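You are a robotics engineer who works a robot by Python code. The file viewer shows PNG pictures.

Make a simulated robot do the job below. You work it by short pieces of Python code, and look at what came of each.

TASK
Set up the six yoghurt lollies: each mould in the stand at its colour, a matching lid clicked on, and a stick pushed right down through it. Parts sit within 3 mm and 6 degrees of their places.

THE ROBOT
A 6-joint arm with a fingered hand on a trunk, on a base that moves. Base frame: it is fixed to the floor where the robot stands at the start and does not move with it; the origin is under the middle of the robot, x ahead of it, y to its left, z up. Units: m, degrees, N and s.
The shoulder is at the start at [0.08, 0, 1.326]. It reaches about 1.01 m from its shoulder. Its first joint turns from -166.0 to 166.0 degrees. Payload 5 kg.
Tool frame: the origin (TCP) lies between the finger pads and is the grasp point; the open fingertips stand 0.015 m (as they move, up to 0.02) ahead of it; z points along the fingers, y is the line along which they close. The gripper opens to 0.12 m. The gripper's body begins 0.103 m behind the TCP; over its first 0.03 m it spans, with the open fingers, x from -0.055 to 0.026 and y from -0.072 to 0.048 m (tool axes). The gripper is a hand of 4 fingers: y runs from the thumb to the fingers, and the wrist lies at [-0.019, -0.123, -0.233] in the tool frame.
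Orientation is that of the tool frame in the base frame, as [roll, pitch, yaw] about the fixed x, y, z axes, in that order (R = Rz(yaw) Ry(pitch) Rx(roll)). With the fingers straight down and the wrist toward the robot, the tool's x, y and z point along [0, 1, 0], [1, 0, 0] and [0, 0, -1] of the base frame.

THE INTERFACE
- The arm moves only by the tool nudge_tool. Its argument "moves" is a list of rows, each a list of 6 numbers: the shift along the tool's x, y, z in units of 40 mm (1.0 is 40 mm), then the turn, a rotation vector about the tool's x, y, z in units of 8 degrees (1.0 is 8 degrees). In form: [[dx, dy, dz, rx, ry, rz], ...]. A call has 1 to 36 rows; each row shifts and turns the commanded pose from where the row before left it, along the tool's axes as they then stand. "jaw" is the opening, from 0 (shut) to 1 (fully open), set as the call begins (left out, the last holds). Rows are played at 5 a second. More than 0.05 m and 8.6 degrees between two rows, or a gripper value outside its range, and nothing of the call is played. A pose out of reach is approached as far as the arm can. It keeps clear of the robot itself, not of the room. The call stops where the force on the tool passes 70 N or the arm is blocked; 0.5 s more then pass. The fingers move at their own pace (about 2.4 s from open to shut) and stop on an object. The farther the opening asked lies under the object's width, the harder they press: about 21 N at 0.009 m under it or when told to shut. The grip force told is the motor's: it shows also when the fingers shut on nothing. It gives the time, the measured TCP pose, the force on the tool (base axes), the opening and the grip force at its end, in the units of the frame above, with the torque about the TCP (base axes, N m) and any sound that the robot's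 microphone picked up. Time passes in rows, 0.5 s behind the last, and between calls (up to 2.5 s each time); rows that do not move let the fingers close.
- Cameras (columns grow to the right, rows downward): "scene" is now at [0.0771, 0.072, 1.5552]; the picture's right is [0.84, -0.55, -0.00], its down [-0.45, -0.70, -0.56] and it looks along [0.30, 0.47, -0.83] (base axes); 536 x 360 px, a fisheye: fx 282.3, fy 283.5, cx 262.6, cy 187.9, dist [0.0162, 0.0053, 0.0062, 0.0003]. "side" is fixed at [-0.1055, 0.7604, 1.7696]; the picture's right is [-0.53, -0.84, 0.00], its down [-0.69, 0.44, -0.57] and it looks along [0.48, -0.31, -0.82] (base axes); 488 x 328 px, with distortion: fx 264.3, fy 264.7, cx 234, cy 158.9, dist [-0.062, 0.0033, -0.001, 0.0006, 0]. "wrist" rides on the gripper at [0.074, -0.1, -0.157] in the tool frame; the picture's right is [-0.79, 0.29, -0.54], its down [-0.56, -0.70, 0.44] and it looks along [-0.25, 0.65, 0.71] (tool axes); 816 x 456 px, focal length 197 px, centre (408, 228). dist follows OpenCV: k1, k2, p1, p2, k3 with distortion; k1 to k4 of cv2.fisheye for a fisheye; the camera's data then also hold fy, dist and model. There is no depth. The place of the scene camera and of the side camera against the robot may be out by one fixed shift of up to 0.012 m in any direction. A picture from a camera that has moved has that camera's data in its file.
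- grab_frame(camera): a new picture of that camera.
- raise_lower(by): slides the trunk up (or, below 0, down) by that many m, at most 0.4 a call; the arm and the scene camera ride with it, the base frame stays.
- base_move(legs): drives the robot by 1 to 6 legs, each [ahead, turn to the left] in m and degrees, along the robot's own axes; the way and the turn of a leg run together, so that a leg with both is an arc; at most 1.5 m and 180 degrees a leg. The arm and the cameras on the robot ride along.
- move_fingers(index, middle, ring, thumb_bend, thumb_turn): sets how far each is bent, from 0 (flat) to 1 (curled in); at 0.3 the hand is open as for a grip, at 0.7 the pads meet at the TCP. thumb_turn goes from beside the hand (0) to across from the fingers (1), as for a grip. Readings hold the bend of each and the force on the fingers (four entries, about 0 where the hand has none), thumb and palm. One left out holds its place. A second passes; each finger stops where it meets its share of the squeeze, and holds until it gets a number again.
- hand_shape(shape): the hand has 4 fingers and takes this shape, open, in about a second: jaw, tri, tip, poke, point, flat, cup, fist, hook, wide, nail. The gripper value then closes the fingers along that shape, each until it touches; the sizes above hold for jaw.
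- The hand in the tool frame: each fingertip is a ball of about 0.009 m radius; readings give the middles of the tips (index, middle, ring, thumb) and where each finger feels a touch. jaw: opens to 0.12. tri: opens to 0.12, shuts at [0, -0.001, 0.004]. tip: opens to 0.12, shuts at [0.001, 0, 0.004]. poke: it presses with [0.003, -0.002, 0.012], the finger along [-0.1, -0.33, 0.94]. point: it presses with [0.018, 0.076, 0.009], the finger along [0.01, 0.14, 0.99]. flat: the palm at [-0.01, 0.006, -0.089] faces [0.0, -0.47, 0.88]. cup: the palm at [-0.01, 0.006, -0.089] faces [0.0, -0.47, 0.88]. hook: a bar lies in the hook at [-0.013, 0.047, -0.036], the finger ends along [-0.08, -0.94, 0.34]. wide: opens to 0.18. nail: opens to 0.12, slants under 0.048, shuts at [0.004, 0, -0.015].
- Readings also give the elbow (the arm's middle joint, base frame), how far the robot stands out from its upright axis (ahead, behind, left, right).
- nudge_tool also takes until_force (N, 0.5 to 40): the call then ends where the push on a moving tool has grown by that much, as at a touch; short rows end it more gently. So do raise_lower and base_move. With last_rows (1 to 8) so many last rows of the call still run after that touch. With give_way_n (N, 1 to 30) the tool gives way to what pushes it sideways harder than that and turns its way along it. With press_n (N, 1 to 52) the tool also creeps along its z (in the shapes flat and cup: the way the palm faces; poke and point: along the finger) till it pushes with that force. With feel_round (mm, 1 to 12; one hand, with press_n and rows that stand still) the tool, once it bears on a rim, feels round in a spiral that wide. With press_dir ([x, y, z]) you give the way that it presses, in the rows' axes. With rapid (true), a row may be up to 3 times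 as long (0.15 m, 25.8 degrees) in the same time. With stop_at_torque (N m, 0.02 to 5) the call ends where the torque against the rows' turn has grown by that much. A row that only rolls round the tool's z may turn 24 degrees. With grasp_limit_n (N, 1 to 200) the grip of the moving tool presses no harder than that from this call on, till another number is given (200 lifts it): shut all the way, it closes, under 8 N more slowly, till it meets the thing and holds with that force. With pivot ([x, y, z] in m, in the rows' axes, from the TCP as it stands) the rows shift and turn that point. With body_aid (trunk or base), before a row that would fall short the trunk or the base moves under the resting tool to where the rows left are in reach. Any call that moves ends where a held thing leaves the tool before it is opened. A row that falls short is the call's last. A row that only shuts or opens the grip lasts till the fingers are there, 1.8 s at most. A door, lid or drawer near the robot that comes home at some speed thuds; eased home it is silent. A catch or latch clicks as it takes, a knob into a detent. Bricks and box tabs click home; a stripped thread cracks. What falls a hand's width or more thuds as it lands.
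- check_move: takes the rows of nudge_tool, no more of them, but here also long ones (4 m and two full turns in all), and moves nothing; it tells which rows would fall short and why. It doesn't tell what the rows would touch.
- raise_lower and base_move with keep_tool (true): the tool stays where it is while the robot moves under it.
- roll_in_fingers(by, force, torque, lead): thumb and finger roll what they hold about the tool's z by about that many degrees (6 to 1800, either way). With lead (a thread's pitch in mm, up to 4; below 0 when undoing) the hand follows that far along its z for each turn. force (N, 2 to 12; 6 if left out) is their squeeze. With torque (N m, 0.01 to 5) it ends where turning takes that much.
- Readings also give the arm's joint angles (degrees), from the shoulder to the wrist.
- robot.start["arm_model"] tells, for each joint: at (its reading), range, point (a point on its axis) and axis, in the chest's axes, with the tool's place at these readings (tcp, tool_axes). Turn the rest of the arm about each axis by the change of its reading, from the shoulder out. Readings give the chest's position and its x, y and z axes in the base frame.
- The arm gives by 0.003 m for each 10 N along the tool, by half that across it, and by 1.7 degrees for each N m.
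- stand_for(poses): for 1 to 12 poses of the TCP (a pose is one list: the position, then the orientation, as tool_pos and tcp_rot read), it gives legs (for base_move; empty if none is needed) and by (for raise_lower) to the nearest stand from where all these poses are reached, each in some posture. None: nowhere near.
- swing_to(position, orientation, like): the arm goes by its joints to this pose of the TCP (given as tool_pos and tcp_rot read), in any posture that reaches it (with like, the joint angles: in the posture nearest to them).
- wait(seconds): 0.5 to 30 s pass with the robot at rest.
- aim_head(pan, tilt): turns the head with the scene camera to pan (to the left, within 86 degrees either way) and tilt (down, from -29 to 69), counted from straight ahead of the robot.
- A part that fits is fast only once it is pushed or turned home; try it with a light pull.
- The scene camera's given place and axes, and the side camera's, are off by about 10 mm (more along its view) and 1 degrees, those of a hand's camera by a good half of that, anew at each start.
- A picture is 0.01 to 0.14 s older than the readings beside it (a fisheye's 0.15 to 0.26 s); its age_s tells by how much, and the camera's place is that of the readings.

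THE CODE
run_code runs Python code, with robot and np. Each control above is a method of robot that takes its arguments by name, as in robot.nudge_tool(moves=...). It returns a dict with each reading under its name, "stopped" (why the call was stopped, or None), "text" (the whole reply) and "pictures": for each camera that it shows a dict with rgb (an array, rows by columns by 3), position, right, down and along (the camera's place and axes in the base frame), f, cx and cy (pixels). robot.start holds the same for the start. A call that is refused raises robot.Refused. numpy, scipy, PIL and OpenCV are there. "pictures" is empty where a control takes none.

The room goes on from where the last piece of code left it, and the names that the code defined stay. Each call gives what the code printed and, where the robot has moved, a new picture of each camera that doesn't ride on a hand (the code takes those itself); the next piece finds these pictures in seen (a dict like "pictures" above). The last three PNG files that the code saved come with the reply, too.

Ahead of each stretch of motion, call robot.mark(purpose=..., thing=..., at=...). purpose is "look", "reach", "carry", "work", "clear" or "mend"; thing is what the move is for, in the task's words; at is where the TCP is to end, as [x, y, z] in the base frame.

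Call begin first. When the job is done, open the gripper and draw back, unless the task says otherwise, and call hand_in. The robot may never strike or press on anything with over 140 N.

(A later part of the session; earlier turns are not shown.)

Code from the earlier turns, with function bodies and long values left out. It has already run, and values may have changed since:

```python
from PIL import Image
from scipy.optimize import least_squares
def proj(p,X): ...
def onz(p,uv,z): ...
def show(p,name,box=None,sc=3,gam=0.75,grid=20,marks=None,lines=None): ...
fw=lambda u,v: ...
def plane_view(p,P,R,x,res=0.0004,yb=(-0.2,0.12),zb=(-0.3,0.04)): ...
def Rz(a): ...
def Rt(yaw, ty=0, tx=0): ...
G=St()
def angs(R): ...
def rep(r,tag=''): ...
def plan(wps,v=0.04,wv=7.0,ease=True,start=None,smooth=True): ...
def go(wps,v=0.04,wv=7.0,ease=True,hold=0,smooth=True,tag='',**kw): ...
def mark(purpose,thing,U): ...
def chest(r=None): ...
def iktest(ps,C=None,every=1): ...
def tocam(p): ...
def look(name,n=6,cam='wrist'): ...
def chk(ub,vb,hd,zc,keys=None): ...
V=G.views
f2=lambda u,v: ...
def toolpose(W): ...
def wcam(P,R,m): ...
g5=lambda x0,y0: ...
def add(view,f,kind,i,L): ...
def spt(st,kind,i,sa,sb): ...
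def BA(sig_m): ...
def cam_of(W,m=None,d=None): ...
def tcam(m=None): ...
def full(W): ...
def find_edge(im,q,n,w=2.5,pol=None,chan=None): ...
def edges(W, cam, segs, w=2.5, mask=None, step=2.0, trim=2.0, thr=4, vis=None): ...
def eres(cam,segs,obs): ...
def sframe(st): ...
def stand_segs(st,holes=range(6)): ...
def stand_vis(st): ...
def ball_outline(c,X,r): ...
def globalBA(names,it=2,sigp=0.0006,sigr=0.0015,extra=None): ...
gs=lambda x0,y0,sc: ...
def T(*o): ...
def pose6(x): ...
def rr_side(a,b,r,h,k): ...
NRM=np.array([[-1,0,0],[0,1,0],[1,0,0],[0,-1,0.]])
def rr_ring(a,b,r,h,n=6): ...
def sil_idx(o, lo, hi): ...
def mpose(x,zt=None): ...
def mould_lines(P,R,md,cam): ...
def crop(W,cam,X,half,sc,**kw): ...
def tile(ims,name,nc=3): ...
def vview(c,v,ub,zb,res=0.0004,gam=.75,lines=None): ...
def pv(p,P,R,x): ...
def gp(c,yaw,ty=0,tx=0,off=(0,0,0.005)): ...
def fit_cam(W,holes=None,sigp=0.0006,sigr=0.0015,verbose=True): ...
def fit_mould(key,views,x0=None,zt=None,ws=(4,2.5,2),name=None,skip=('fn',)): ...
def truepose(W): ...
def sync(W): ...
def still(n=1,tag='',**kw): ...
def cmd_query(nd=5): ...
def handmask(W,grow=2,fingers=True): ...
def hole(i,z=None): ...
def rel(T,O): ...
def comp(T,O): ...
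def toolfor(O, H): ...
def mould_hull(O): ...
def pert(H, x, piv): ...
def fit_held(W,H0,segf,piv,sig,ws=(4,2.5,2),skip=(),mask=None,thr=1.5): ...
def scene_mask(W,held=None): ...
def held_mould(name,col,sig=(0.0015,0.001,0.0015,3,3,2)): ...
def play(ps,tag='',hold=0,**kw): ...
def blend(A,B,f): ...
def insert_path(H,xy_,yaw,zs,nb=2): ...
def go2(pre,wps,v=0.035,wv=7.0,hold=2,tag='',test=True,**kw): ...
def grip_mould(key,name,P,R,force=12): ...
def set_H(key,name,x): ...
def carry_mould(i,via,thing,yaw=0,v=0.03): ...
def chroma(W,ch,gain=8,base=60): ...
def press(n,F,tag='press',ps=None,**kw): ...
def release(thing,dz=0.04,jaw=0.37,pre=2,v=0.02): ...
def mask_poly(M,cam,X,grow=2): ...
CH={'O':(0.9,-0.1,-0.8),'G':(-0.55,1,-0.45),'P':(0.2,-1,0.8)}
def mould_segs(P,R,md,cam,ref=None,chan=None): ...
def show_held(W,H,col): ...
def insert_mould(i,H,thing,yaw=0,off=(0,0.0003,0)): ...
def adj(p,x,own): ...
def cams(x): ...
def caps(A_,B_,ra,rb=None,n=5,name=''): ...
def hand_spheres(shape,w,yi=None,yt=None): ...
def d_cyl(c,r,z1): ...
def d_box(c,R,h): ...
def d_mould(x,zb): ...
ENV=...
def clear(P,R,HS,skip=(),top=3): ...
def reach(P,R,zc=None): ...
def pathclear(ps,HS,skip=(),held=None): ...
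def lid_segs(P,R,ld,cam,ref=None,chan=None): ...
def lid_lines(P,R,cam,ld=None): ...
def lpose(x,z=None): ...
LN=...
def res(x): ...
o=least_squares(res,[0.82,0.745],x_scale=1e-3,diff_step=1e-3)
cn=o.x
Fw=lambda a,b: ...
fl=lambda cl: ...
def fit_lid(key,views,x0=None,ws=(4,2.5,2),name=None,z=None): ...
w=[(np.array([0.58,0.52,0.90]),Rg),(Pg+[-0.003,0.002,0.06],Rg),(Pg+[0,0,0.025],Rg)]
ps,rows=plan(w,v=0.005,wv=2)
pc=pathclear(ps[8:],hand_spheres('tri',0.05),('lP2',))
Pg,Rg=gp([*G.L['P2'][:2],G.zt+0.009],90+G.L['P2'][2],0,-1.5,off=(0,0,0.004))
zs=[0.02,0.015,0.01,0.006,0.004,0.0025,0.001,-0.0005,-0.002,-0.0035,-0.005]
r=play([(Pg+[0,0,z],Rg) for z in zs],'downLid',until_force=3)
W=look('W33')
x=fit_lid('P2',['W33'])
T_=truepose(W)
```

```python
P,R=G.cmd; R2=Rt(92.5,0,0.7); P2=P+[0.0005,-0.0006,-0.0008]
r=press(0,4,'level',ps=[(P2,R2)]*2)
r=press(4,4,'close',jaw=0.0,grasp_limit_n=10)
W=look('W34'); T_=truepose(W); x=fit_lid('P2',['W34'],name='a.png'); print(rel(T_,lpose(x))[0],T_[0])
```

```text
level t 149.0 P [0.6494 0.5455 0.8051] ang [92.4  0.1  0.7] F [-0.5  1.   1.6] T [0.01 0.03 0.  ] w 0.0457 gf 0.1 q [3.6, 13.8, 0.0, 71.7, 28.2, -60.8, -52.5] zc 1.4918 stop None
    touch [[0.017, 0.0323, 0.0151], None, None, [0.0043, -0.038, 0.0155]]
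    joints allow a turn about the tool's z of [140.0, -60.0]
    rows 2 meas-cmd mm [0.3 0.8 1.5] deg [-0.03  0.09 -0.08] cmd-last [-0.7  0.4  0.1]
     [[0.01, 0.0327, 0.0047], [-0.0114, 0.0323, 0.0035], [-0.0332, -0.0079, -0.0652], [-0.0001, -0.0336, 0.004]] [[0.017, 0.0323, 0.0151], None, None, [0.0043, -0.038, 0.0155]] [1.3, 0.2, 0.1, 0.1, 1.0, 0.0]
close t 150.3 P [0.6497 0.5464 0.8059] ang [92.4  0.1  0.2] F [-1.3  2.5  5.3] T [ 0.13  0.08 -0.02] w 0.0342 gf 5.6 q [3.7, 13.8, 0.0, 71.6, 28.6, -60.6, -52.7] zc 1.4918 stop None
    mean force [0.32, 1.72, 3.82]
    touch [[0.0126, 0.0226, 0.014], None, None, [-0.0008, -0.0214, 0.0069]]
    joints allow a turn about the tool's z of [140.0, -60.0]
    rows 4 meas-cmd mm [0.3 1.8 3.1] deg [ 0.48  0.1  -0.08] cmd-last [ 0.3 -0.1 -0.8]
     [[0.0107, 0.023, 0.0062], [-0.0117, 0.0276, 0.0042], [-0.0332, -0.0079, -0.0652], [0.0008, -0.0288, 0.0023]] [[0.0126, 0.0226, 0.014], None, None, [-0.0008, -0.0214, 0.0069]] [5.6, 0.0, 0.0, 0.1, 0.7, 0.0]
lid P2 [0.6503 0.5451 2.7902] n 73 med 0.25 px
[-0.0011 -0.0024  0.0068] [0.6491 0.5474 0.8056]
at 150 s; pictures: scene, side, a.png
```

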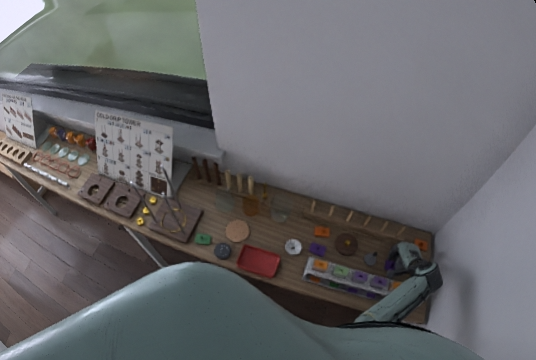

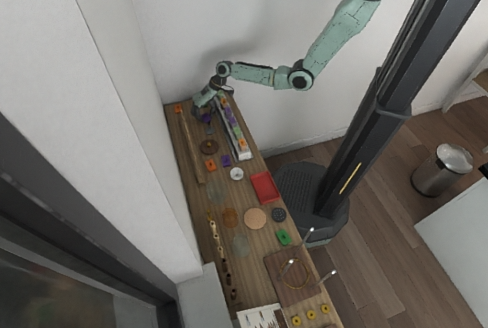

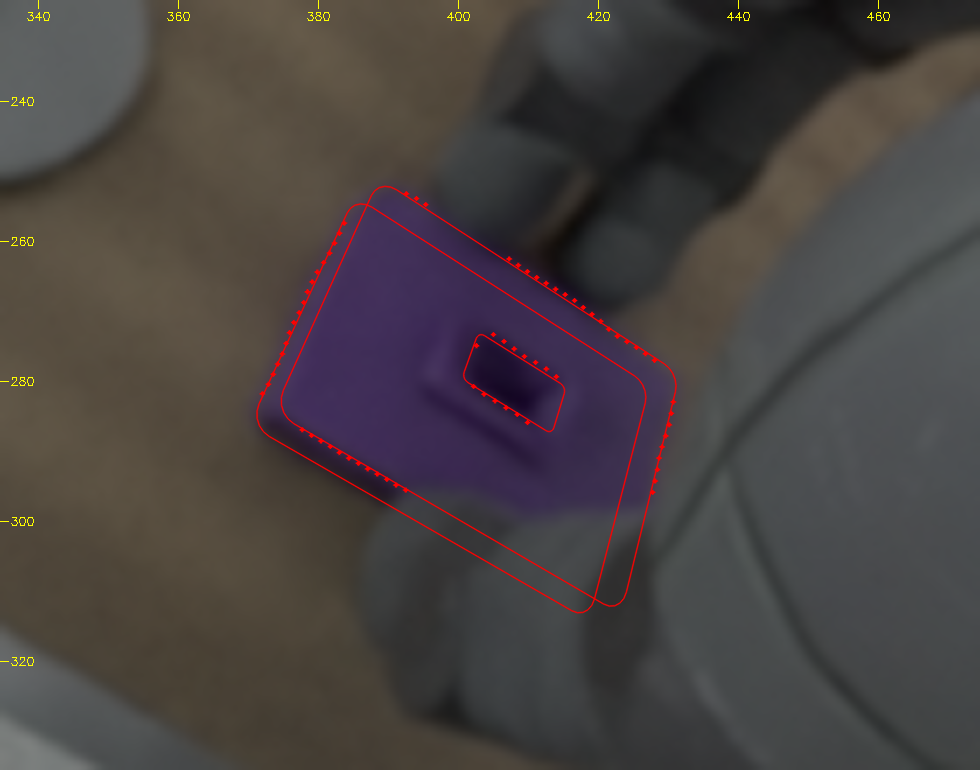

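```python
r=press(5,2.5,'close2')
W=look('W35'); T_=truepose(W); x=fit_lid('P2',['W35'],name='a.png'); print(rel(T_,lpose(x))[0],T_[0])
```

```text
close2 t 151.5 P [0.6487 0.5454 0.8056] ang [92.5  0.1  0.8] F [-0.3  0.1  2.4] T [ 0.    0.04 -0.01] w 0.0307 gf 10.0 q [3.6, 13.8, 0.0, 71.7, 28.2, -60.9, -52.4] zc 1.4918 stop None
    mean force [0.04, 0.64, 3.29]
    touch [[0.0113, 0.0156, 0.007], [-0.0112, 0.0169, 0.0057], None, [-0.0003, -0.0199, 0.0073]]
    joints allow a turn about the tool's z of [140.0, -60.0]
    rows 5 meas-cmd mm [-0.4  0.7  1.1] deg [-0.12  0.08 -0.  ] cmd-last [-0.2  0.1  1.7]
     [[0.0102, 0.0226, 0.0048], [-0.0109, 0.0239, 0.0039], [-0.0332, -0.0067, -0.0761], [-0.0004, -0.0255, 0.0039]] [[0.0113, 0.0156, 0.007], [-0.0112, 0.0169, 0.0057], None, [-0.0003, -0.0199, 0.0073]] [5.8, 3.0, 0.1, 0.1, 8.1, 0.0]
lid P2 [0.6501 0.544  4.0182] n 66 med 0.16 px
[-0.0009 -0.0017  0.0066] [0.6491 0.5458 0.8054]
at 152 s; pictures: scene, side, a.png
```

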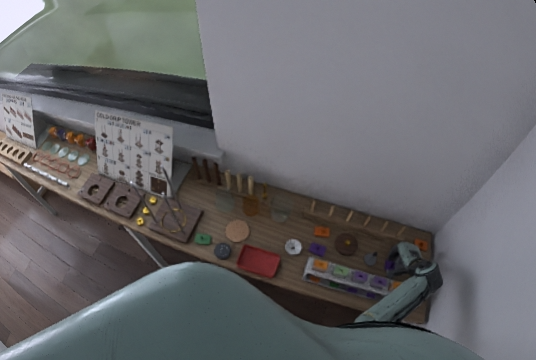

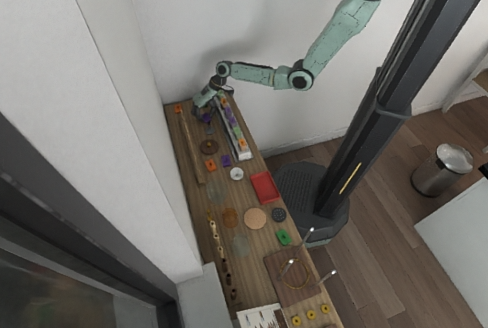

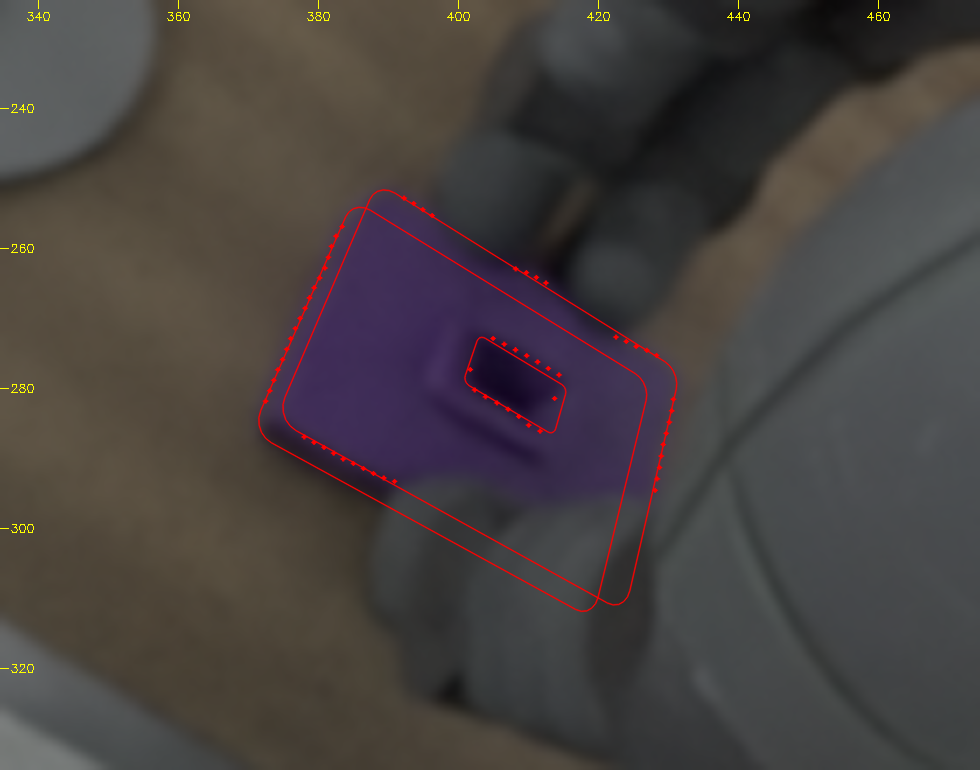

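```python
COL={1:'O',2:'G',3:'P',4:'P',5:'O',6:'G'}
def top_segs(x,z,cam,ch):
    P,R=np.array([x[0],x[1],z]),Rz(x[2]); af,bf,r=G.md[2],G.md[3],G.md[8]; F=lambda p:P+R@np.array(p); S=[]; o=cam['position']-hole(x[3],z)
    for k in range(4):
        A_,B_=rr_side(af,bf,r,0,k); near=(o-A_)@NRM[k]
        S.append((F(A_),F(B_),{'k':'fn' if near>0.012 else 'f','pol':1,'chan':ch,'in':P,'trim':1.5}))
    for sg in(-1,1): S.append((F((-0.005,sg*G.sw,0)),F((0.005,sg*G.sw,0)),{'k':'slot','pol':-1,'in':P,'trim':0.5}))
    return S
G.sw=0.0032
def fit_top(i,views,freez=False,name=None,x0=None):
    z0=G.zs+G.md[4]; x=np.r_[hole(i)[:2],G.psi,z0] if x0 is None else np.r_[x0,z0]; Cs={n:cam_of(V[n]) for n in views}; ch=CH[COL[i]]
    sg=lambda x,n:top_segs([*x[:3],i],x[3],Cs[n],ch)
    for w in (4,2.5,2):
        OB={n:[o for o in edges(V[n],Cs[n],sg(x,n),w=w,mask=V[n].get('mask2',handmask(V[n],0)),thr=2,step=1.5) if sg(x,n)[o[0]][2]['k']!='fn'] for n in views}
        f=lambda x:np.r_[np.concatenate([eres(Cs[n],sg(x,n),OB[n])/np.sqrt(max(1,len(OB[n])/40)) for n in views])/0.5,(x[3]-z0)/(0.003 if freez else 1e-5)]
        o=least_squares(f,x,x_scale=[1e-3,1e-3,1,1e-3],loss='soft_l1'); x=o.x
    print('mould',i,'top',x,'off mm',np.round((x[:2]-hole(i)[:2])*1000,1),'dz',round((x[3]-z0)*1000,1),'n',len(o.fun),'med %.2f'%(np.median(np.abs(o.fun))*.5))
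    if name: tile([crop(V[n],Cs[n],np.r_[x[:2],x[3]],(95,75),4,marks=[o[1] for o in OB[n]],lines=mould_lines(np.r_[x[:2],x[3]-G.md[4]],Rz(x[2]),G.md,Cs[n])[1:]) for n in views],name,2)
    return x
for n in('W32','W33','W35'): print(n); fit_top(4,[n],name='b.png' if n=='W32' else None); fit_top(3,[n])
fit_top(5,['W32']); fit_top(5,['W11']); fit_top(5,['W12']); fit_top(5,['W13']); fit_top(5,['W32','W11','W12'],True); fit_top(1,['W30']); fit_top(1,['W31'])
G.H=rel(T_,lpose(x))
P,R=G.cmd
Ltop=lambda i,z,x=None:(np.r_[hole(i)[:2] if x is None else x[:2],z],Rz(G.psi if x is None else x[2]))
Pt=toolfor(Ltop(4,0.894),G.H); mark('carry','purple lid',toolfor(Ltop(4,0.879),G.H)[0])
r=play([(P+[0,0,z],R) for z in (0.003,0.008,0.015,0.022)],'lift'); print(r['fingertips'],r.get('touch'),r['finger forces'])
```

```text
W32
mould 4 top [ 0.5882  0.4481 -1.3192  0.8715] off mm [0.3 0.1] dz 0.0 n 194 med 0.30
mould 3 top [ 0.5203  0.449  -0.7545  0.8715] off mm [0.4 0.4] dz 0.0 n 113 med 0.55
W33
mould 4 top [ 0.5881  0.4475 -1.4148  0.8715] off mm [ 0.1 -0.5] dz 0.0 n 139 med 0.09
mould 3 top [0.4939 0.4481 0.5664 0.8715] off mm [-26.   -0.6] dz -0.0 n 5 med 0.05
W35
mould 4 top [ 0.588   0.4475 -1.6411  0.8715] off mm [ 0.  -0.5] dz 0.0 n 136 med 0.25
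mould 3 top [0.5052 0.4483 0.2571 0.8715] off mm [-14.7  -0.4] dz 0.0 n 27 med 0.33
mould 5 top [ 0.656   0.4479 -0.8205  0.8715] off mm [0.  0.6] dz 0.0 n 77 med 0.15
mould 5 top [ 0.6553  0.4471 -0.807   0.8715] off mm [-0.7 -0.2] dz 0.0 n 51 med 0.13
mould 5 top [ 0.6552  0.4474 -0.9137  0.8715] off mm [-0.8  0.1] dz 0.0 n 62 med 0.17
mould 5 top [ 0.6547  0.4464 -1.1934  0.8715] off mm [-1.3 -0.9] dz 0.0 n 63 med 0.14
mould 5 top [ 0.6555  0.4477 -0.9549  0.8716] off mm [-0.5  0.4] dz 0.1 n 187 med 0.39
mould 1 top [0.3831 0.4501 0.3218 0.8715] off mm [-0.6 -0. ] dz 0.0 n 38 med 0.20
mould 1 top [ 0.3831  0.45   -0.6227  0.8715] off mm [-0.7 -0.1] dz 0.0 n 45 med 0.18
lift t 152.8 P [0.6496 0.5445 0.8244] ang [92.5  0.1  0.8] F [ 0.  -0.5 -0.4] T [-0.01  0.02 -0.01] w 0.0215 gf 10.1 q [3.6, 13.2, 0.0, 76.0, 27.2, -64.1, -50.5] zc 1.4917 stop None
    touch [[0.0107, 0.0112, 0.0066], [-0.0108, 0.0129, 0.0065], None, [-0.0048, -0.0188, 0.0111]]
    joints allow a turn about the tool's z of [150.0, -70.0]
    rows 4 meas-cmd mm [ 0.5 -0.2 -2.1] deg [-0.12  0.08 -0.  ] cmd-last [0. 0. 0.]
[[0.0108, 0.0167, 0.0056], [-0.0112, 0.0197, 0.0033], [-0.0331, -0.0044, -0.077], [-0.001, -0.0212, 0.0036]] [[0.0107, 0.0112, 0.0066], [-0.0108, 0.0129, 0.0065], None, [-0.0048, -0.0188, 0.0111]] [4.7, 3.1, 0.1, 0.0, 8.2, 0.1]
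at 153 s; pictures: scene, side, b.png
```

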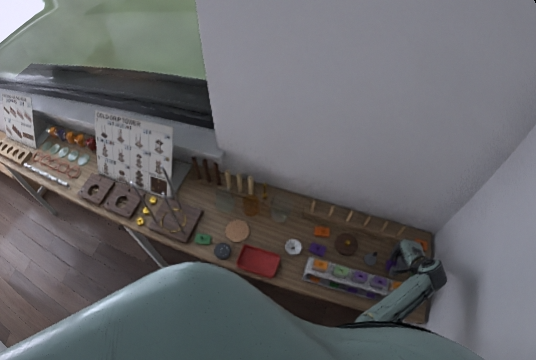

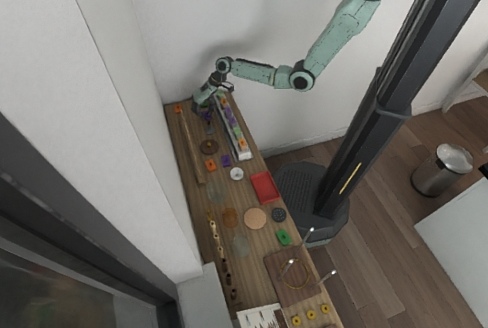

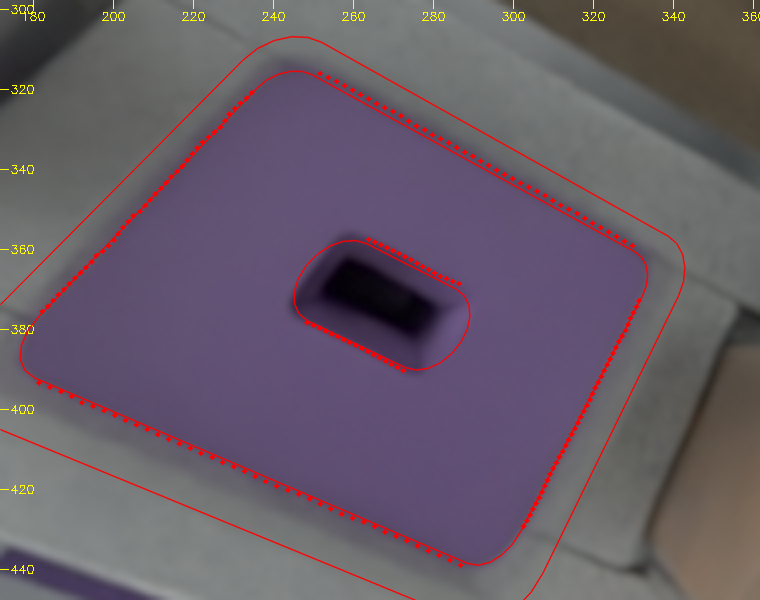

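```python
W=look('W36'); c=tcam()
tile([crop(W,c,G.H[0],(60,50),7,gam=.6,lines=lid_lines(*G.H,c)),crop(W,c,G.H[0],(60,50),7,gam=.6)],'a.png')
H,ob=fit_held(W,G.H,lambda P,R,c,ref:lid_segs(P,R,G.ld,c,ref,CH['P']),(0,0,0),np.array((0.002,0.002,0.002,10,5,5)),ws=(6,4,2.5,2),thr=2)
tile([crop(W,c,G.H[0],(60,50),7,gam=.6,lines=lid_lines(*H,c),marks=[o[1] for o in ob])],'b.png')
```

```text
held d mm [-1.4 -2.7  5.7] deg [-6.  -4.6 -0.4] sd [0.3 0.5 1. ] [1.6 1.4 0.6] n 76 med 0.16
at 153 s; pictures: a.png, b.png
```

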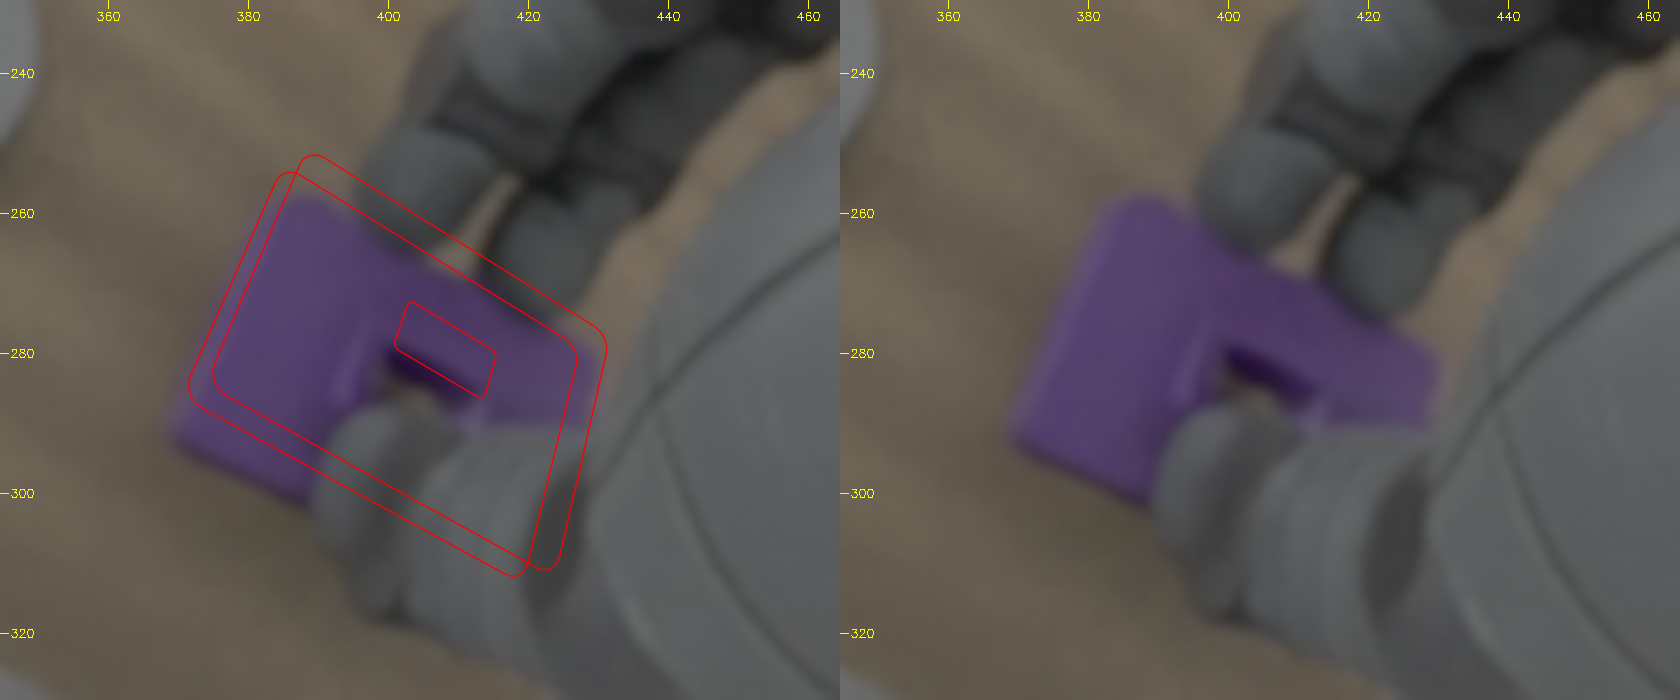

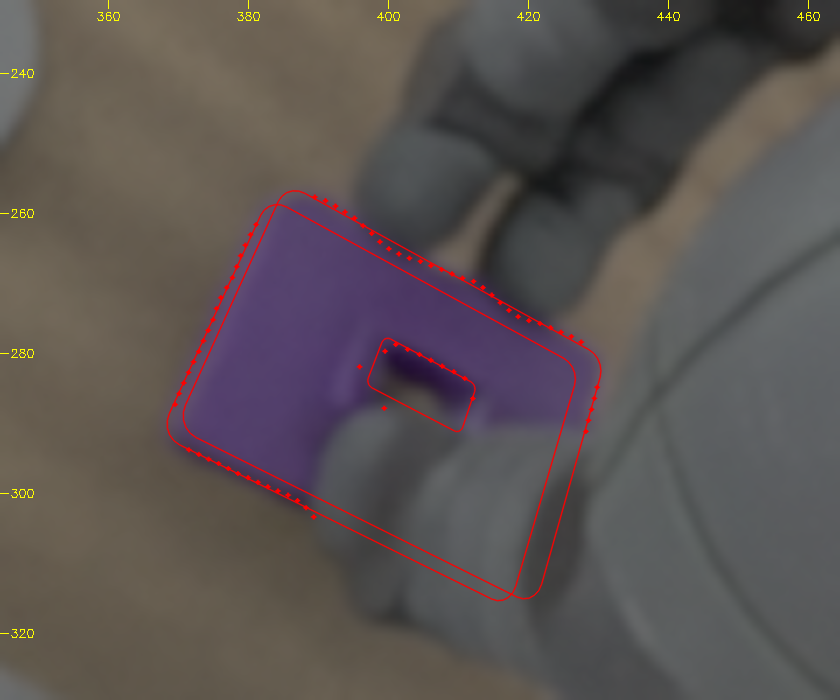

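```python
P,R=G.cmd
mark('mend','purple lid',P-[0,0,0.014])
r=play([(P+[0,0.0003*k,-0.0025*k],R) for k in range(1,8)],'setdown',until_force=2.5); print(r['fingertips'],r.get('touch'),r['finger forces'])
P,R=G.cmd
r=go2(2,[(P+[0,0,0.02],R)],v=0.012,hold=0,jaw=0.39,tag='open')
W=look('W37'); x=fit_lid('P2',['W37'],name='a.png',ws=(6,4,2.5,2))
print(clear(*G.cmd,hand_spheres('tip',0.12),('lP2',)))
```

```text
setdown t 154.8 P [0.6502 0.5474 0.8116] ang [92.5  0.1  0.8] F [ 0.3 -0.1 -0.5] T [0.   0.   0.01] w 0.0201 gf 9.9 q [3.4, 13.9, 0.0, 72.7, 27.8, -61.8, -51.7] zc 1.4917 stop stopped in row 7: the force on the tool changed by as much as was asked; the commanded pose now lies on the row's line, as far along as the tool got
    touch [[0.0105, 0.0106, 0.0084], [-0.0123, 0.0129, 0.0075], None, [-0.0055, -0.0191, 0.0114]]
    joints allow a turn about the tool's z of [150.0, -60.0]
    stopped in row 7 the force on the tool changed by as much as was asked; the commanded pose now lies on the row's line, as far along as the tool got
    rows 7 meas-cmd mm [1.  0.8 0.2] deg [-0.12  0.1  -0.  ] cmd-last [-0.  -0.2  2.4]
[[0.0108, 0.0167, 0.0056], [-0.0126, 0.0188, 0.004], [-0.0333, -0.0048, -0.0776], [-0.001, -0.0212, 0.0036]] [[0.0105, 0.0106, 0.0084], [-0.0123, 0.0129, 0.0075], None, [-0.0055, -0.0191, 0.0114]] [4.2, 3.7, 0.1, 0.0, 9.4, 0.1]
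open t 157.4 P [0.6488 0.5464 0.8313] ang [92.5  0.   0.8] F [-0.1 -0.5  0. ] T [0.02 0.   0.04] w 0.0464 gf 0.1 q [3.4, 13.4, 0.0, 76.8, 26.9, -64.8, -49.8] zc 1.4918 stop None
    joints allow a turn about the tool's z of [150.0, -70.0]
    rows 6 meas-cmd mm [-0.4 -0.1 -0.1] deg [-0.11 -0.   -0.  ] cmd-last [0. 0. 0.]
lid P2 [0.6502 0.5472 3.775 ] n 19 med 0.17 px
[(np.float64(-6.1), 'standtop', 'thumb'), (np.float64(7.4), 'm5', 'thumb'), (np.float64(19.8), 'standbase', 'thumb')]
at 157 s; pictures: scene, side, a.png
```

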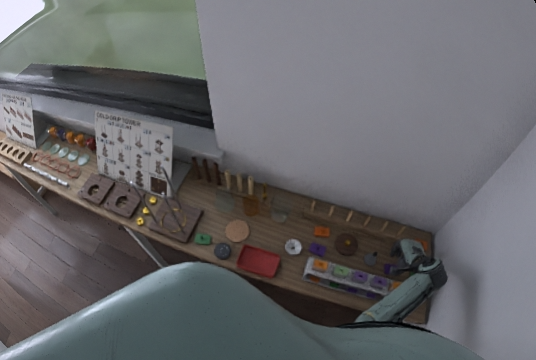

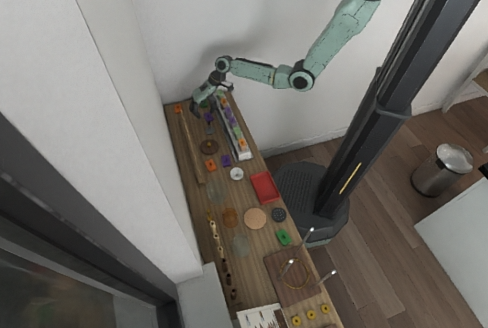

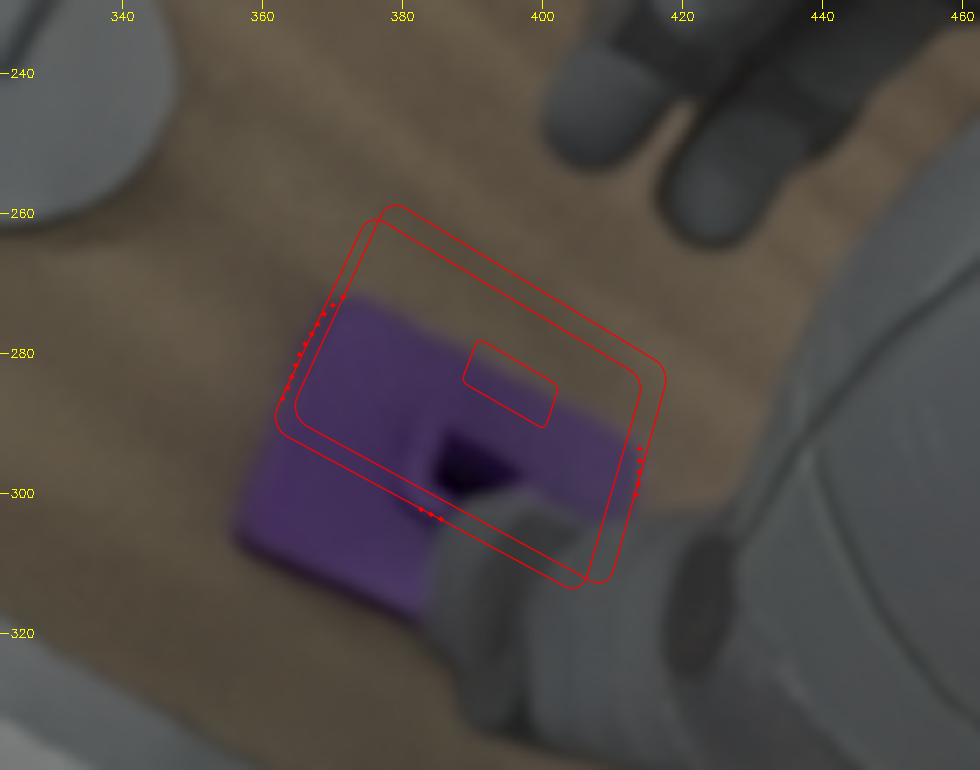

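```python
c=cam_of(W); x0=onz(c,(390,297),G.zl+0.0045); print(x0)
G.L['P2']=fit_lid('P2',['W37'],x0=[x0[0],x0[1],5],ws=(5,3,2,2),name='b.png')
P,R=G.cmd; Pn=np.array([0.650,0.552,0.872]); print(fl(clear(Pn,R,hand_spheres('tip',0.12),('lP2',))))
r=go2(0,[(Pn,Rt(90+G.L['P2'][2]))],v=0.02,hold=0,tag='up')
r=rep(robot.hand_shape(shape='nail'),'nail'); print(r['fingertips'],r['bend'])
Pn=np.r_[G.L['P2'][:2]+[0,0.003],0.85]
r=go2(3,[(Pn,G.cmd[1])],v=0.01,hold=3,jaw=0.385,tag='nailpre'); print(r['fingertips'],r['bend'])
W=look('W38'); c=tcam(); show(W,'a.png',(340,170,520,370),sc=6,gam=.55,lines=[ball_outline(c,t,0.008) for t in W['tips']]+lid_lines(*lpose(G.L['P2']),cam_of(W)))
D=look('D38',8,'side'); Dc=adj(D,G.xs[:6],1); Image.fromarray(plane_view(Dc,*truepose(W),0.0,yb=(-0.12,0.1),zb=(-0.2,0.06),res=0.0003)).save('w.png')
```

```text
[0.6502 0.5327 0.8033]
lid P2 [0.6515 0.5327 5.3279] n 77 med 0.32 px
[(12.8, 'm5', 'thumb'), (20.3, 'standtop', 'thumb'), (26.5, 'stick6', 'index')]
up t 158.8 P [0.6494 0.5542 0.8714] ang [95.2 -0.1  0.2] F [0.2 0.  0.7] T [-0.02 -0.    0.02] w 0.0466 gf 0.1 q [3.6, 14.1, 0.0, 82.2, 27.5, -71.3, -49.7] zc 1.4918 stop None
    joints allow a turn about the tool's z of [170.0, -80.0]
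    rows 5 meas-cmd mm [-0.6  2.2 -0.6] deg [-0.19 -0.12 -0.13] cmd-last [0. 0. 0.]
nail t 159.7 P [0.6494 0.5543 0.8714] ang [95.2  0.   0.2] F [0.4 0.4 0.5] T [ 0.   -0.01  0.01] w 0.1157 gf 0.0 q [3.6, 14.2, 0.0, 82.2, 27.5, -71.3, -49.7] zc 1.4918 stop None
[[0.0008, 0.0689, 0.0035], [-0.0123, -0.0054, -0.0521], [-0.0322, -0.0075, -0.0646], [0.0011, -0.0692, 0.0022]] [0.3, 0.91, 0.95, 0.3, 0.97]
nailpre t 163.6 P [0.6527 0.5371 0.8493] ang [95.2  0.   0.2] F [0.2 0.3 0.7] T [-0.01 -0.01 -0.01] w 0.0461 gf 0.1 q [5.2, 12.7, 0.0, 80.7, 28.6, -69.4, -52.7] zc 1.4918 stop None
    mean force [0.26, 0.14, -0.3]
    joints allow a turn about the tool's z of [170.0, -80.0]
    rows 11 meas-cmd mm [ 1.2  1.4 -0.7] deg [-0.2  -0.02 -0.13] cmd-last [0. 0. 0.]
[[0.0027, 0.0323, -0.0152], [-0.0111, -0.0048, -0.056], [-0.0322, -0.0075, -0.0646], [0.0022, -0.0332, -0.0169]] [0.64, 0.93, 0.95, 0.44, 1.0]
at 164 s; pictures: scene, side, b.png, a.png, w.png
```

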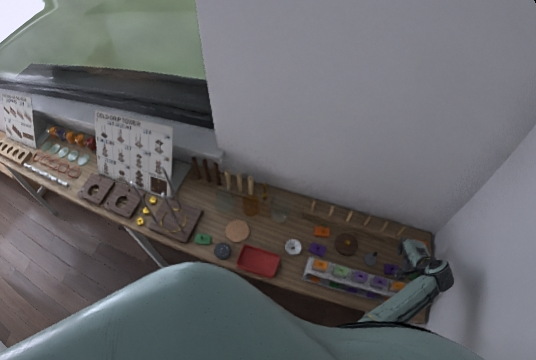

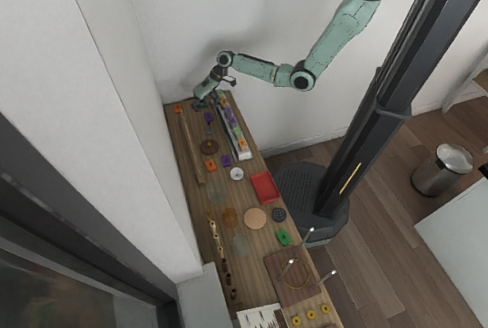

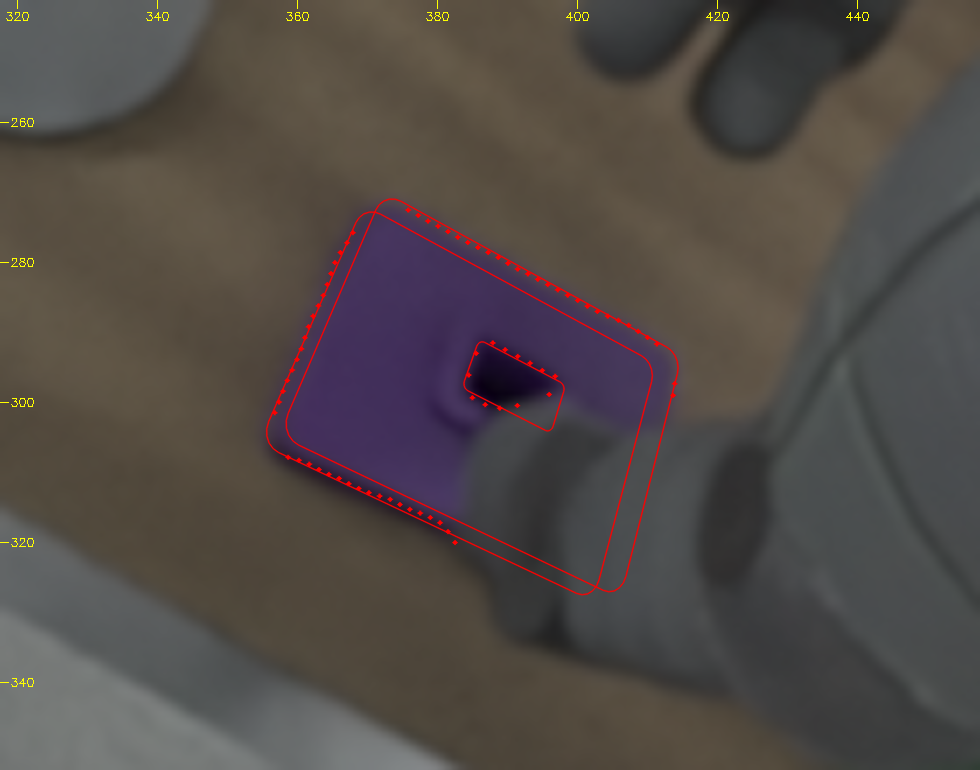

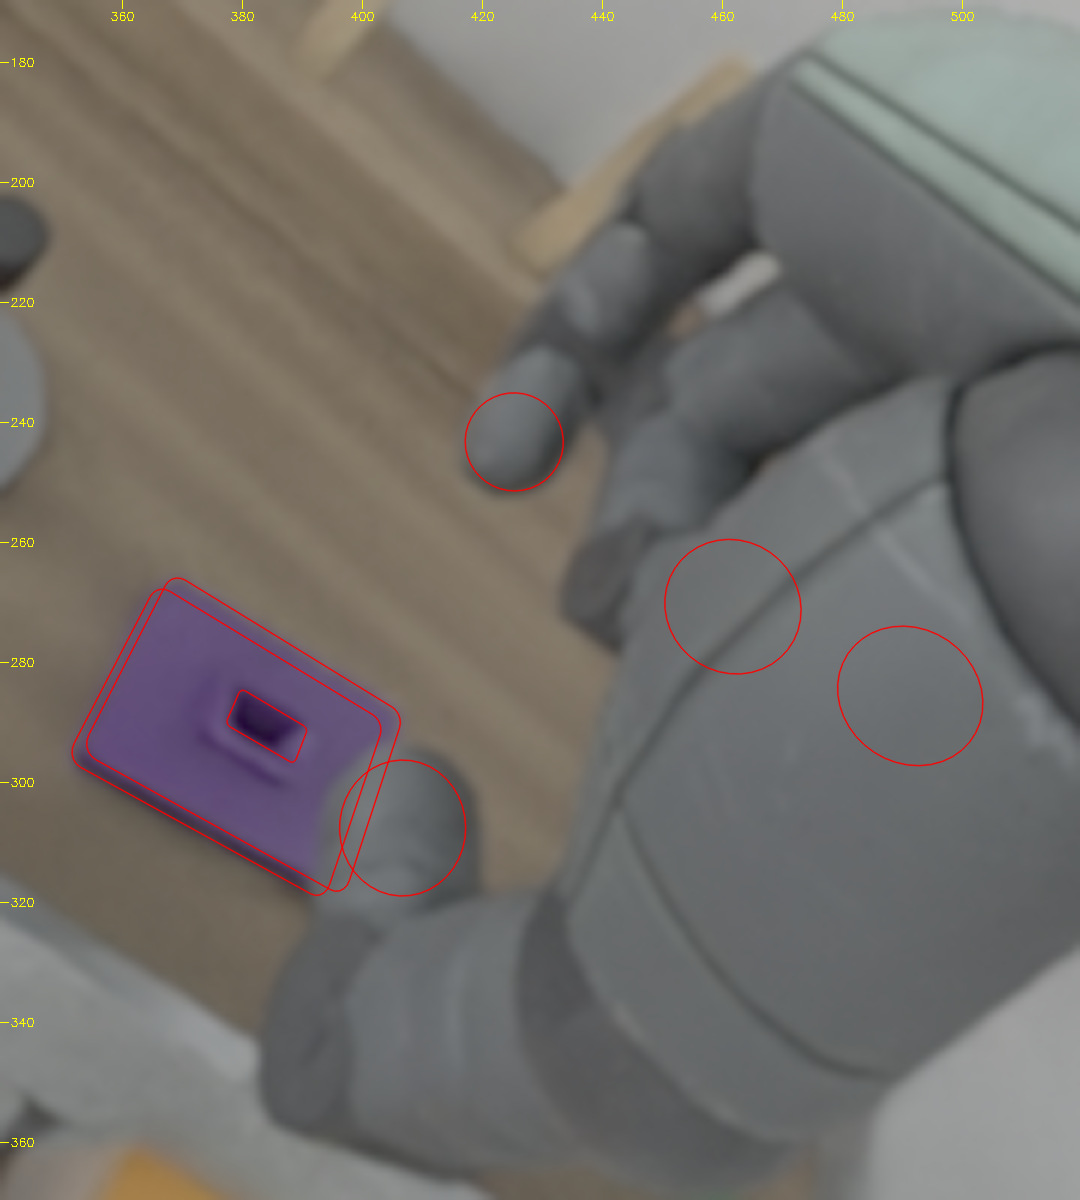

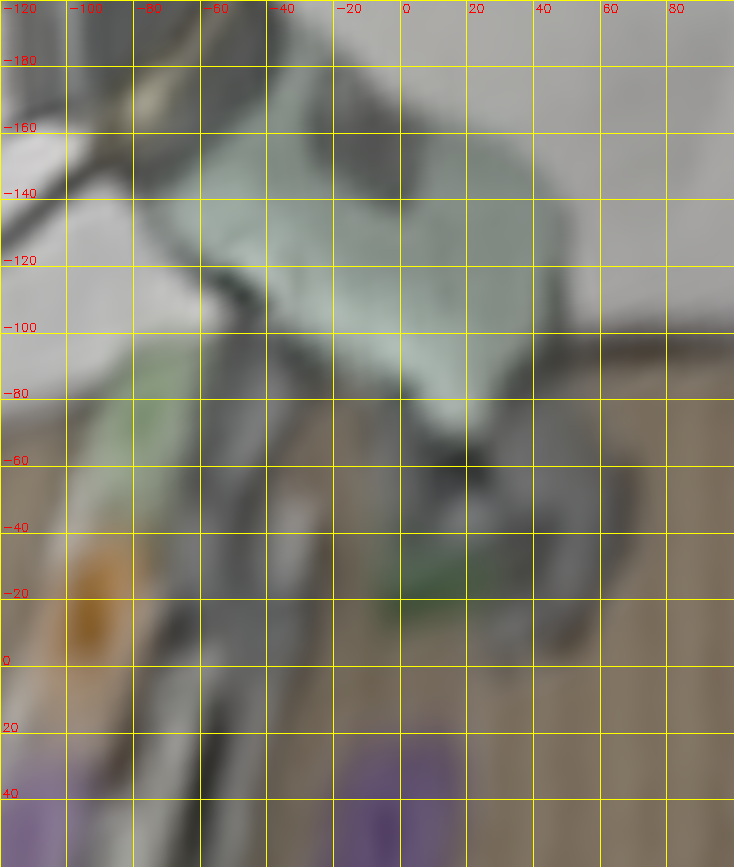

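```python
print(G.cmd, G.L, G.ld)
W=look('W39')
show(W,'a.png')
```

```text
(array([0.6515, 0.5357, 0.85  ]), array([[-0.9957, -0.0929,  0.    ],
       [-0.0929,  0.9957, -0.    ],
       [-0.    , -0.    , -1.    ]])) {'O1': array([0.3659, 0.6037, 7.2788]), 'P1': array([ 0.3655,  0.532 , -8.5341]), 'P2': array([0.6515, 0.5327, 5.3279]), 'G2': array([ 0.7566,  0.529 , -8.5476]), 'O2': array([ 0.7632,  0.6652, -2.7462]), 'G1': array([-0.0373,  0.4349,  8.9501])} [0.0277 0.0183 0.0073 0.003  0.0045 0.0075 0.0036 0.01   0.006 ]
at 164 s; pictures: none, as the robot has not moved
```

```python
S=look('S39',cam='side'); C=look('C39',cam='scene')
from PIL import Image
Image.fromarray(np.clip(V['W39']['rgb'],0,255).astype('uint8')).resize((1632,912),Image.LANCZOS).save('w.png')
Image.fromarray(np.clip(S['rgb'],0,255).astype('uint8')).resize((1464,984),Image.LANCZOS).save('a.png')
Image.fromarray(np.clip(C['rgb'],0,255).astype('uint8')).resize((1608,1080),Image.LANCZOS).save('b.png')
print(G.r['text'])
```

```text
t: 163.6
tool_pos: [0.7601, 0.3699, 0.8493]
tcp_rot: [-179.8, 0.0, 171.7]
ft_force: [0.3, 0.2, 0.7]
mean force: [0.26, 0.14, -0.3]
ft_torque: [-0.01, -0.01, -0.01]
grip_width: 0.0461
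grip_force: 0.1
shape: nail
bend: [0.64, 0.93, 0.95, 0.44, 1.0]
finger forces: [0.0, 0.0, 0.0, 0.0, 0.0, 0.0]
fingertips: [[0.0027, 0.0323, -0.0152], [-0.0111, -0.0048, -0.056], [-0.0322, -0.0075, -0.0646], [0.0022, -0.0332, -0.0169]]
joint angles: [5.2, 12.7, 0.0, 80.7, 28.6, -69.4, -52.7]
elbow: [0.4769, 0.0576, 1.1016]
joints allow a turn about the tool's z of: [170.0, -80.0]
trunk travel left (down, up): [-0.77, 0.07]
robot x, y, heading: [0.304, -0.0595, 38.5]
stands out: [0.692, 0.296, 0.338, 0.338]
chest position: [0.3064, -0.0621, 1.4918]
chest axes: [[0.7826, 0.6225, 0.0], [-0.6225, 0.7826, 0.0], [0.0, 0.0, 1.0]]
head pan, tilt: [56.9, 56.1]
at 164 s; pictures: w.png, a.png, b.png
```

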